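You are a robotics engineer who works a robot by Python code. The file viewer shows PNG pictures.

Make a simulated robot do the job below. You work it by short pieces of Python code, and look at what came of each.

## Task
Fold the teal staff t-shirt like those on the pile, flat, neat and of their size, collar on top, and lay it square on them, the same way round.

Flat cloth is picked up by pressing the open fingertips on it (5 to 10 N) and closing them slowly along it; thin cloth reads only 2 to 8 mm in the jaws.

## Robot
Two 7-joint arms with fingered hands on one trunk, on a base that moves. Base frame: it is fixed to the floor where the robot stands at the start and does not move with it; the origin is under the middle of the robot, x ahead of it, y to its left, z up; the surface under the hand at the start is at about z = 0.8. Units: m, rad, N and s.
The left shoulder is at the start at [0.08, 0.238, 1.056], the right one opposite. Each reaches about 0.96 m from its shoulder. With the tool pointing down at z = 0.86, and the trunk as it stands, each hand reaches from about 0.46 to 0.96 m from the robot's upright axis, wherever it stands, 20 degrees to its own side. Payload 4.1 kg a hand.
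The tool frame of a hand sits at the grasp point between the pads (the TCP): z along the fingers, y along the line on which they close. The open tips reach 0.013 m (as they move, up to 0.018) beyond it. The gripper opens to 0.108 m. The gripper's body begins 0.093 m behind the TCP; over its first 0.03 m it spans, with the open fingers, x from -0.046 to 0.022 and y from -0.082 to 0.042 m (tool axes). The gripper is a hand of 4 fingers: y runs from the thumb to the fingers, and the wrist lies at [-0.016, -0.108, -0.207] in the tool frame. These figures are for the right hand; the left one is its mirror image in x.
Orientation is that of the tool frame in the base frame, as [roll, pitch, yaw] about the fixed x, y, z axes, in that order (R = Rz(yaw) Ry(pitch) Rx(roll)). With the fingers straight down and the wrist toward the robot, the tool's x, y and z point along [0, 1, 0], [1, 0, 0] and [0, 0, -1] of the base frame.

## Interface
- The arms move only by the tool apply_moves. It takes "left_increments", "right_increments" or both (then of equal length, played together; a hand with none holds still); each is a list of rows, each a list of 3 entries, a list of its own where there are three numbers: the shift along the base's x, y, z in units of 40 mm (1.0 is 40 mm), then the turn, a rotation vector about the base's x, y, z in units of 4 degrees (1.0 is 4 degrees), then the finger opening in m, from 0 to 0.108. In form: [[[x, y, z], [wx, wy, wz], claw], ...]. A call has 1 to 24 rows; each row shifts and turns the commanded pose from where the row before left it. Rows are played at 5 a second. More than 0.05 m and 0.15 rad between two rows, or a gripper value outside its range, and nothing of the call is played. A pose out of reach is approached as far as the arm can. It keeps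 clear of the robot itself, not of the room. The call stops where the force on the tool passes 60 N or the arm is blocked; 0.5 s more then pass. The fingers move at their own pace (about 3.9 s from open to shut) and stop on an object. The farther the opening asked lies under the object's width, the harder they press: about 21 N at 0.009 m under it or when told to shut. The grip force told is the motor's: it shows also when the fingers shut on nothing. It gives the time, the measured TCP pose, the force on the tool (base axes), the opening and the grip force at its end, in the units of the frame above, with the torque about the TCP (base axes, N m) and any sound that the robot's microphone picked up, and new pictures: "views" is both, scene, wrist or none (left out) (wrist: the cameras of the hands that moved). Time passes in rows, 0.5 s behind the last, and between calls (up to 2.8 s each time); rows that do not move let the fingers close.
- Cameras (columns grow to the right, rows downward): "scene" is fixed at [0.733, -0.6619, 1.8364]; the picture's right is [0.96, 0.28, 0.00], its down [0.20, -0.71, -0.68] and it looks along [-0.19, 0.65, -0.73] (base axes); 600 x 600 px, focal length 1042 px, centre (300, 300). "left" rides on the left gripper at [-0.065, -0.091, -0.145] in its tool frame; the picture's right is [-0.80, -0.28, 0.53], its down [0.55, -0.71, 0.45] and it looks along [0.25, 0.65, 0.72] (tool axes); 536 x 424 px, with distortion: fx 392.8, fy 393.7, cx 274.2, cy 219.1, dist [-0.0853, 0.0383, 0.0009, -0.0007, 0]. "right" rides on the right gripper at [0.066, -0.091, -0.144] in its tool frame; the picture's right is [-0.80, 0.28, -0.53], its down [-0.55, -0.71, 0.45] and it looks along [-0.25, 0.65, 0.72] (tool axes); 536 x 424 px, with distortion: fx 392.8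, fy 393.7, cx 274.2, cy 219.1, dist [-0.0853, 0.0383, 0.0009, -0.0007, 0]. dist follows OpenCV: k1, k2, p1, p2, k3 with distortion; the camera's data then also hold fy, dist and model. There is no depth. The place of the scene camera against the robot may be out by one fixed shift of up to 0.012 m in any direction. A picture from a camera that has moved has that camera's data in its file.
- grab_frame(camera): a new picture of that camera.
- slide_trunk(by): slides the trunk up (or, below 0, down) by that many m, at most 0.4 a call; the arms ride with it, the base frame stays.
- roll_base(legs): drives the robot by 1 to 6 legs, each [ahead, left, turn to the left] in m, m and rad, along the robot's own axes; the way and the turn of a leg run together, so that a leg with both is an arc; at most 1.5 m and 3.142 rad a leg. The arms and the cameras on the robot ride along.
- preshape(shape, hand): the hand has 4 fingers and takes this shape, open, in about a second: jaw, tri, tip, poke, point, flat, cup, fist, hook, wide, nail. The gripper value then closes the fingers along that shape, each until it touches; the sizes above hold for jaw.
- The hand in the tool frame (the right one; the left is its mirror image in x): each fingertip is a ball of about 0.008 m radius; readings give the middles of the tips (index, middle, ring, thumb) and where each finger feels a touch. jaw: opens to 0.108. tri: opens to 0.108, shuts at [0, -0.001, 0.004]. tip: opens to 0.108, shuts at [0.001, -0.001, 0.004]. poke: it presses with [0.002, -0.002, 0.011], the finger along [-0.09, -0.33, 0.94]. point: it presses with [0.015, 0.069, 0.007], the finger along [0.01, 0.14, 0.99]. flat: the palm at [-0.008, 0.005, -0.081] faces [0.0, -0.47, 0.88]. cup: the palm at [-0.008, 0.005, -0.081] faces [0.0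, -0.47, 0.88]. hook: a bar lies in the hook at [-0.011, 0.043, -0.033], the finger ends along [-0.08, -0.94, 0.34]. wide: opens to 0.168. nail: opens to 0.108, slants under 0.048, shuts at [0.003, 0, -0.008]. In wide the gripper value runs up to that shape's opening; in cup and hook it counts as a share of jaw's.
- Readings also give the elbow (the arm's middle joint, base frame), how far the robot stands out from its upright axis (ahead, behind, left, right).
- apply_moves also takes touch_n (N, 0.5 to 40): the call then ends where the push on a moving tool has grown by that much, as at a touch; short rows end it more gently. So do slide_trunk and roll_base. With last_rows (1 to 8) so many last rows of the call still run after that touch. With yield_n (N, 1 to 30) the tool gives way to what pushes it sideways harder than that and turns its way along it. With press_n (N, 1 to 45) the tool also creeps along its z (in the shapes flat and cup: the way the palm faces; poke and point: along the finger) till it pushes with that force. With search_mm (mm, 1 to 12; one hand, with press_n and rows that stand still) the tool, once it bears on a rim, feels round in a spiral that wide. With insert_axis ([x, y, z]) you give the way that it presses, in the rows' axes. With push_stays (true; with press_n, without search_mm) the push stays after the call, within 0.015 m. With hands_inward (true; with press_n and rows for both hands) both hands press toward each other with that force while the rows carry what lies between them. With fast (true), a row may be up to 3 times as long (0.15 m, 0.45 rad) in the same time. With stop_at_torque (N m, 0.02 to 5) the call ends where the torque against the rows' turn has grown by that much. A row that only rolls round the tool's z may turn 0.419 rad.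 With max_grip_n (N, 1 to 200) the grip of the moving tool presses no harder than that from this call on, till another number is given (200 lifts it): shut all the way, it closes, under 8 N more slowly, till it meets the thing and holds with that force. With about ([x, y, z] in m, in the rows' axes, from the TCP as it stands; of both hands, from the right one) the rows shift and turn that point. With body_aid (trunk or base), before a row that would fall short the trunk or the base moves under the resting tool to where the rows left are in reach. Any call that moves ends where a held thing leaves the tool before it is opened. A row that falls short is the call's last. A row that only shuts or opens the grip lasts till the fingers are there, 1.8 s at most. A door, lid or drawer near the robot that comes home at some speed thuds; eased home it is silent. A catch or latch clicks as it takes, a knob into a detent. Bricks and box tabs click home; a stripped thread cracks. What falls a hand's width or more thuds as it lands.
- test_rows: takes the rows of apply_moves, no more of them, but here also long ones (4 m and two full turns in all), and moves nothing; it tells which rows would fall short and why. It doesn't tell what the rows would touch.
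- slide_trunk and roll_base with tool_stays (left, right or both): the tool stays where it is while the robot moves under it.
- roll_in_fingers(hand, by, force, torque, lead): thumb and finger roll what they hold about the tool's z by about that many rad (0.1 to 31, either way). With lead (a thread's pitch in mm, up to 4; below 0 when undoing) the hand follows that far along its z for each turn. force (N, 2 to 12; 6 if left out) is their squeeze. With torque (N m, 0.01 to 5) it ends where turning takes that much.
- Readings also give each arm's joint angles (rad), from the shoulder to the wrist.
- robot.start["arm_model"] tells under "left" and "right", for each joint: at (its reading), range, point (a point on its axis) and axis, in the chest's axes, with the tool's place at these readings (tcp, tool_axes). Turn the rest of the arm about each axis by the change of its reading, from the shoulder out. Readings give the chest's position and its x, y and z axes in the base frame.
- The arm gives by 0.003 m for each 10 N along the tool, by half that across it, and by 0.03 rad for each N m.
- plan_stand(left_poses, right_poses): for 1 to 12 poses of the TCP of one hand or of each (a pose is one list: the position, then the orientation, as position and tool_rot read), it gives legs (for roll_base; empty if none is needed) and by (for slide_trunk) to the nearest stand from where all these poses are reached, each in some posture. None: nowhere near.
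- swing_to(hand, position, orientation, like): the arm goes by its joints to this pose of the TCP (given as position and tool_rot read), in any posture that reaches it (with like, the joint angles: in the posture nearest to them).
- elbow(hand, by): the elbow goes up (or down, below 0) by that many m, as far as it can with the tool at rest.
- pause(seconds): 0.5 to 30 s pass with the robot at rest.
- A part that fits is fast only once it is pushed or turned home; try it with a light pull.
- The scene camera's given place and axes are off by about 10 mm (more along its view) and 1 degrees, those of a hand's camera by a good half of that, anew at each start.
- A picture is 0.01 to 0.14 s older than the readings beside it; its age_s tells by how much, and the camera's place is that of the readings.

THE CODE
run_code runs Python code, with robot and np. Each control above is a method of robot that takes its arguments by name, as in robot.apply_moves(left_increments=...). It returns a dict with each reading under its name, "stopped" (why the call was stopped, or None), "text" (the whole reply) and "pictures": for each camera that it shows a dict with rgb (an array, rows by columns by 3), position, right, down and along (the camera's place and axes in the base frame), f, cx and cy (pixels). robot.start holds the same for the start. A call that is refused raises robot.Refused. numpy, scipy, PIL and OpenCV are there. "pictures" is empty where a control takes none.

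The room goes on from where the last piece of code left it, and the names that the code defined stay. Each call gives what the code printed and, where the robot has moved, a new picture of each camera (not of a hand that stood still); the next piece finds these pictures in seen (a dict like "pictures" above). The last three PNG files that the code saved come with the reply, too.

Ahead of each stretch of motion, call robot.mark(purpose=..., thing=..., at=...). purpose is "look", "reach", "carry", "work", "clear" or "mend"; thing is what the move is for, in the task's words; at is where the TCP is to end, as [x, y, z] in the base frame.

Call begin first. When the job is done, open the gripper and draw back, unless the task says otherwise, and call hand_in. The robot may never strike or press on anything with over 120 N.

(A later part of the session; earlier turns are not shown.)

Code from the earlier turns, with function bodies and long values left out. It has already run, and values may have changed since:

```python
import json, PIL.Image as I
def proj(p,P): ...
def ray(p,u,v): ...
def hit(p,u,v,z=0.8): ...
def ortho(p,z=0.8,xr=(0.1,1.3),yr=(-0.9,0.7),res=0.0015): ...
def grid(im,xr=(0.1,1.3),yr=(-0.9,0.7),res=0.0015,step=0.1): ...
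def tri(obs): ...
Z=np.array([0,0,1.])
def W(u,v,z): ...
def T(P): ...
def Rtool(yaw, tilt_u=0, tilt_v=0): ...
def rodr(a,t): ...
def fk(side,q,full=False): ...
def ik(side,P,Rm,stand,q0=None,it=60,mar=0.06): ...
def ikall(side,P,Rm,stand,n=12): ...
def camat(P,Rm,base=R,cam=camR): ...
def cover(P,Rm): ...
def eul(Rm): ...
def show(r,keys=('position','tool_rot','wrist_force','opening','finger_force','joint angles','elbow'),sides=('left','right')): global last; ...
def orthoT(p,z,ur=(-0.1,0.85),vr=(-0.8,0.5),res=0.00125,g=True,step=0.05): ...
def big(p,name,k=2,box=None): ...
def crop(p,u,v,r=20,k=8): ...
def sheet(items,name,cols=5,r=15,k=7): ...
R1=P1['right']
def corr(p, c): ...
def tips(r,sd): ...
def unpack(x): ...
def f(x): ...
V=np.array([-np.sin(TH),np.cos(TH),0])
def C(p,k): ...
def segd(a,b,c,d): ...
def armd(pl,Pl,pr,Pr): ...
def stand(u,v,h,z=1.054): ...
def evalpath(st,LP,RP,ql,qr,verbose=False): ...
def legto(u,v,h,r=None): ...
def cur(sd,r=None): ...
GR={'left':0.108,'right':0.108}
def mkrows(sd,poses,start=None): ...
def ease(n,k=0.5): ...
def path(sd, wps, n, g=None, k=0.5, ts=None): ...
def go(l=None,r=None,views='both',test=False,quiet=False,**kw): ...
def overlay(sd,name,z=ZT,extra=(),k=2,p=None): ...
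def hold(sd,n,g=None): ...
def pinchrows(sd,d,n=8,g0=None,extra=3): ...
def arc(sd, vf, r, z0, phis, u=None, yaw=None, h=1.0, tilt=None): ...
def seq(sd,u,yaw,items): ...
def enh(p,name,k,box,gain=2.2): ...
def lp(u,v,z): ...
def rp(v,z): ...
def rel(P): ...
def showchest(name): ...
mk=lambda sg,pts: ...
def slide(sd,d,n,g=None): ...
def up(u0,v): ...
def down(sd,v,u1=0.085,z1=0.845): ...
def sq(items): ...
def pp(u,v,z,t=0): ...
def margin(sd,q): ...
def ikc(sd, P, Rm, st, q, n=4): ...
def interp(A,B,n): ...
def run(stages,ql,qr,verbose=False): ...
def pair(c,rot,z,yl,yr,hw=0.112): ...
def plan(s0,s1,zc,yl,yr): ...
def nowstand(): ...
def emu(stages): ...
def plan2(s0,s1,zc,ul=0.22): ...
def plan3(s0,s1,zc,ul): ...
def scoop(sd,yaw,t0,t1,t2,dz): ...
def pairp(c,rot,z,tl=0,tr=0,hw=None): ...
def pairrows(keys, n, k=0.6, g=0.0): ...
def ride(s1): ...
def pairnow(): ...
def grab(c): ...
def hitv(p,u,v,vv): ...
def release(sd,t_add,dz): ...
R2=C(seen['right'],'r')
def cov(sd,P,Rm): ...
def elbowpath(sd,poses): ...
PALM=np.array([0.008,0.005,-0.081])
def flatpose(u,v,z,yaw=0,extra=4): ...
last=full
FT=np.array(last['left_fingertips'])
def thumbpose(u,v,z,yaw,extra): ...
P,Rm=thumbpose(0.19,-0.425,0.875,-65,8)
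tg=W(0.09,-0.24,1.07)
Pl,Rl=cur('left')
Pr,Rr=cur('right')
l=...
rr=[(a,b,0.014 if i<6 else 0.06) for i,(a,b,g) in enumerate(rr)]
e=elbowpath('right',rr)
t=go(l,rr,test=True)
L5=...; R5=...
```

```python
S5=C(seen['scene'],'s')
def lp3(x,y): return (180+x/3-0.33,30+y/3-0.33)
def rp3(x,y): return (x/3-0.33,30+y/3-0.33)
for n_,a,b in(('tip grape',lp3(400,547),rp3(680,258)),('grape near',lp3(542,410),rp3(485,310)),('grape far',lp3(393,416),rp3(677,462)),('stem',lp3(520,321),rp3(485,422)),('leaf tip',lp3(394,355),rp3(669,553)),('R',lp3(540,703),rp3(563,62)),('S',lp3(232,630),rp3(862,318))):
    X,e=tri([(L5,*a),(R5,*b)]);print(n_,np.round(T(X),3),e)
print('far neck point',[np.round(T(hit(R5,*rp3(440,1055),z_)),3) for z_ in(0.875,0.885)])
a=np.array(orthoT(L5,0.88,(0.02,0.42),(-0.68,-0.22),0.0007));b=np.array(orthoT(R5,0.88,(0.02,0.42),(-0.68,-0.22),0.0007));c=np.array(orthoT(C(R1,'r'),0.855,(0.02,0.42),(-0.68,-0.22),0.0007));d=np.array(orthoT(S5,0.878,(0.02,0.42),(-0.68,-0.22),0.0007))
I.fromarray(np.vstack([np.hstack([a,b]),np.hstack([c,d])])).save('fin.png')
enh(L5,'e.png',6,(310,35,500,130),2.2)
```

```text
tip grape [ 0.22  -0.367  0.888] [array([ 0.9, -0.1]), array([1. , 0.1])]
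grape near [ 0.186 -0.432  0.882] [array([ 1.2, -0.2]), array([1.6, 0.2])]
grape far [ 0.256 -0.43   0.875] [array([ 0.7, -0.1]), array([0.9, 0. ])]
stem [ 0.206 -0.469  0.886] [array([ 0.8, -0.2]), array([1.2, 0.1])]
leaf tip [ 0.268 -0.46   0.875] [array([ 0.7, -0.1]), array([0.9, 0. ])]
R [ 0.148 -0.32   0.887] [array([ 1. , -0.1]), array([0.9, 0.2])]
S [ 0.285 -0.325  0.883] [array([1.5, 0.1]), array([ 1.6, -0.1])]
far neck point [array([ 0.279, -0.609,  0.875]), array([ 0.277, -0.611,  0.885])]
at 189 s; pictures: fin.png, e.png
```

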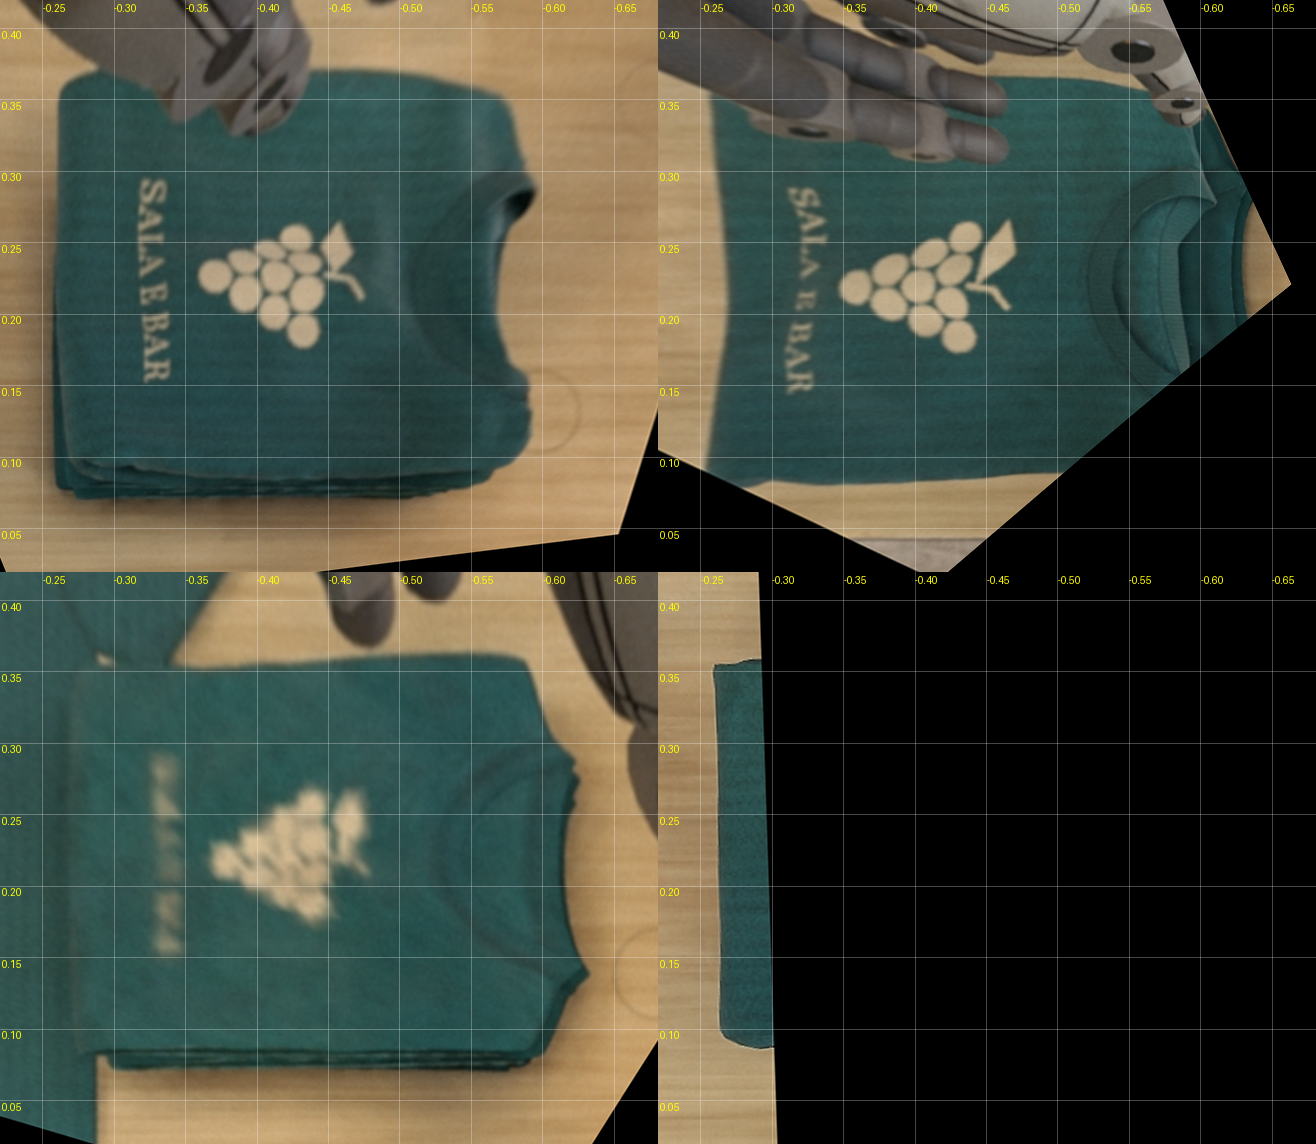

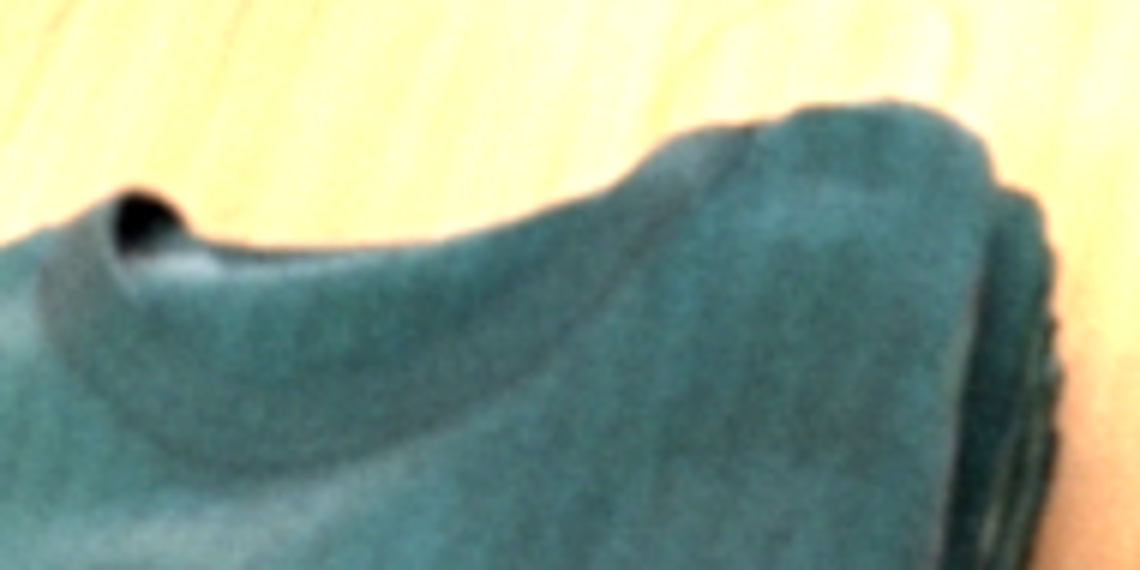

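```python
tg=W(0.33,-0.48,1.13)
robot.mark(purpose='clear',thing='the folded t-shirt on the pile',at=tg.tolist())
rr=path('right',[(tg,Rtool(88))],10,0.108);e=elbowpath('right',rr);print(np.round(e[-1],3),e[:,1].min())
t=go(None,rr,test=True)
if 'every row is in reach' in t['text'] and e[:,1].min()>-0.94:
    res=go(None,rr);big(grab('left'),'l.png',2)
```

```text
[ 0.14  -0.867  1.339] -0.9255641122855424
every row is in reach
right fingertips at the last pose, as now bent (base frame): [[0.706, -0.293, 1.126], [0.724, -0.29, 1.126], [0.743, -0.286, 1.13], [0.735, -0.365, 1.127]]
stopped: None clock 191.2
left uvz [ 0.0907 -0.2405  1.068 ] {'position': [0.4345, -0.1515, 1.068], 'tool_rot': [-3.135, 0.0, 1.018], 'wrist_force': [-1.4, 0.8, -1.3], 'opening': 0.1038, 'finger_force': 0.1, 'joint angles': [0.876, 0.911, -1.054, 2.429, 0.935, -1.148, 0.49], 'elbow': [0.095, 0.141, 1.22]}
right uvz [ 0.3297 -0.4798  1.1304] {'position': [0.7226, -0.3286, 1.1304], 'tool_rot': [3.14, -0.004, -2.937], 'wrist_force': [-1.4, -0.9, -0.6], 'opening': 0.108, 'finger_force': 0.0, 'joint angles': [1.023, 1.276, -0.927, 1.96, 1.765, -0.991, -0.361], 'elbow': [0.63, -0.754, 1.342]}
at 191 s; pictures: scene, right, l.png
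```

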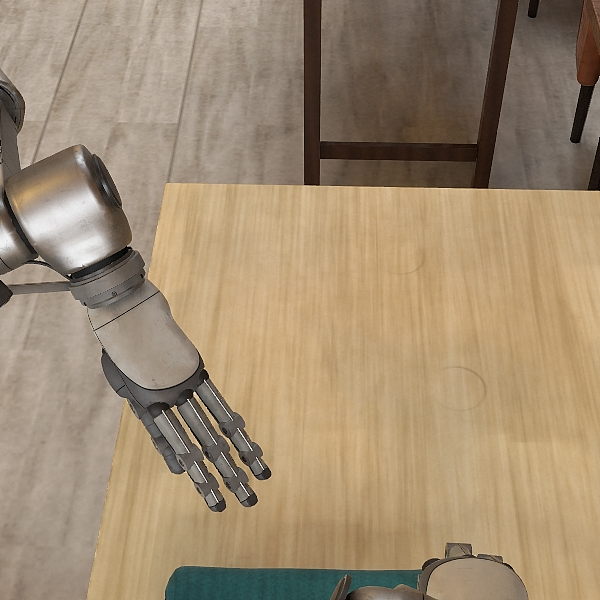

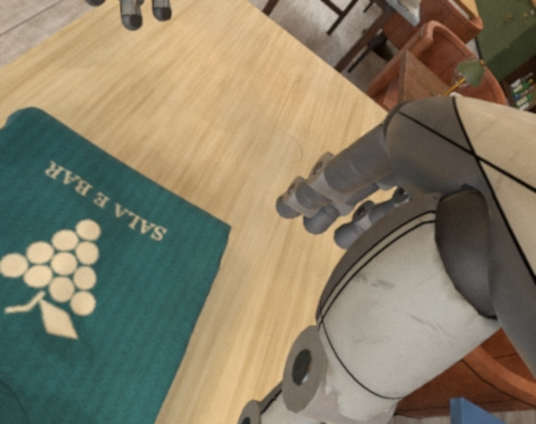

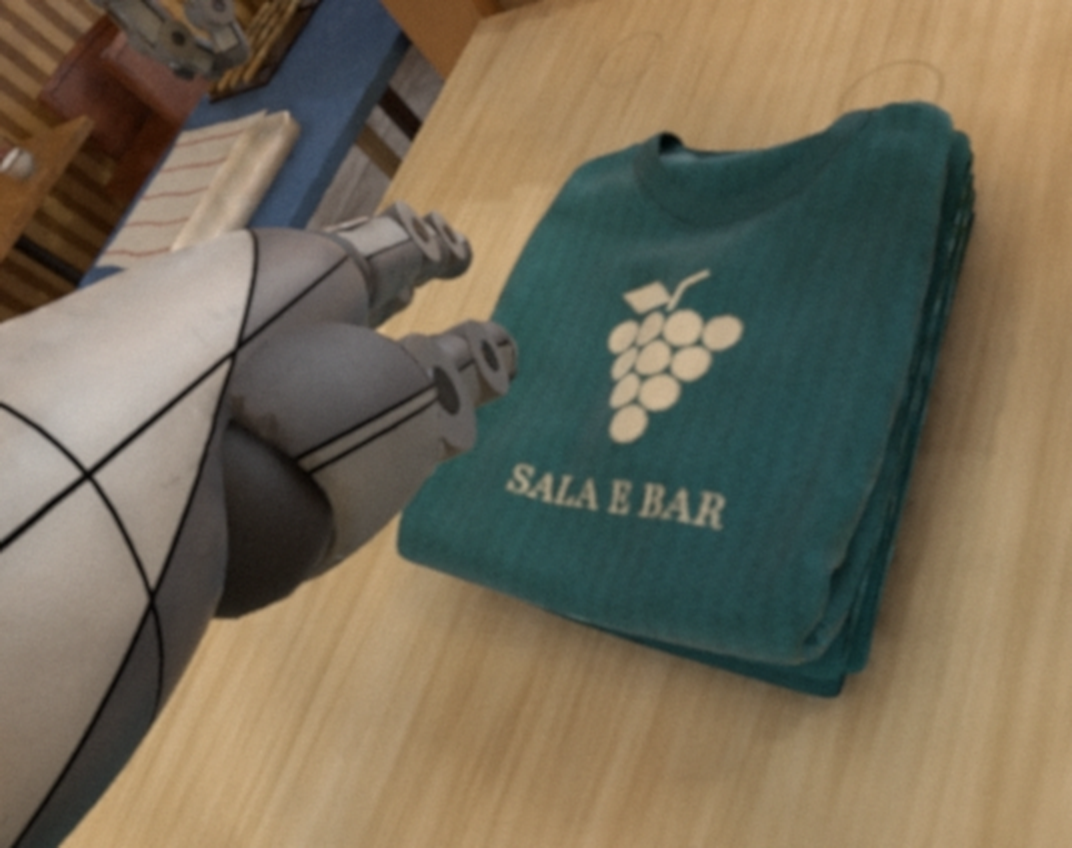

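Request:
hand_in()

```text
Handed in.
```

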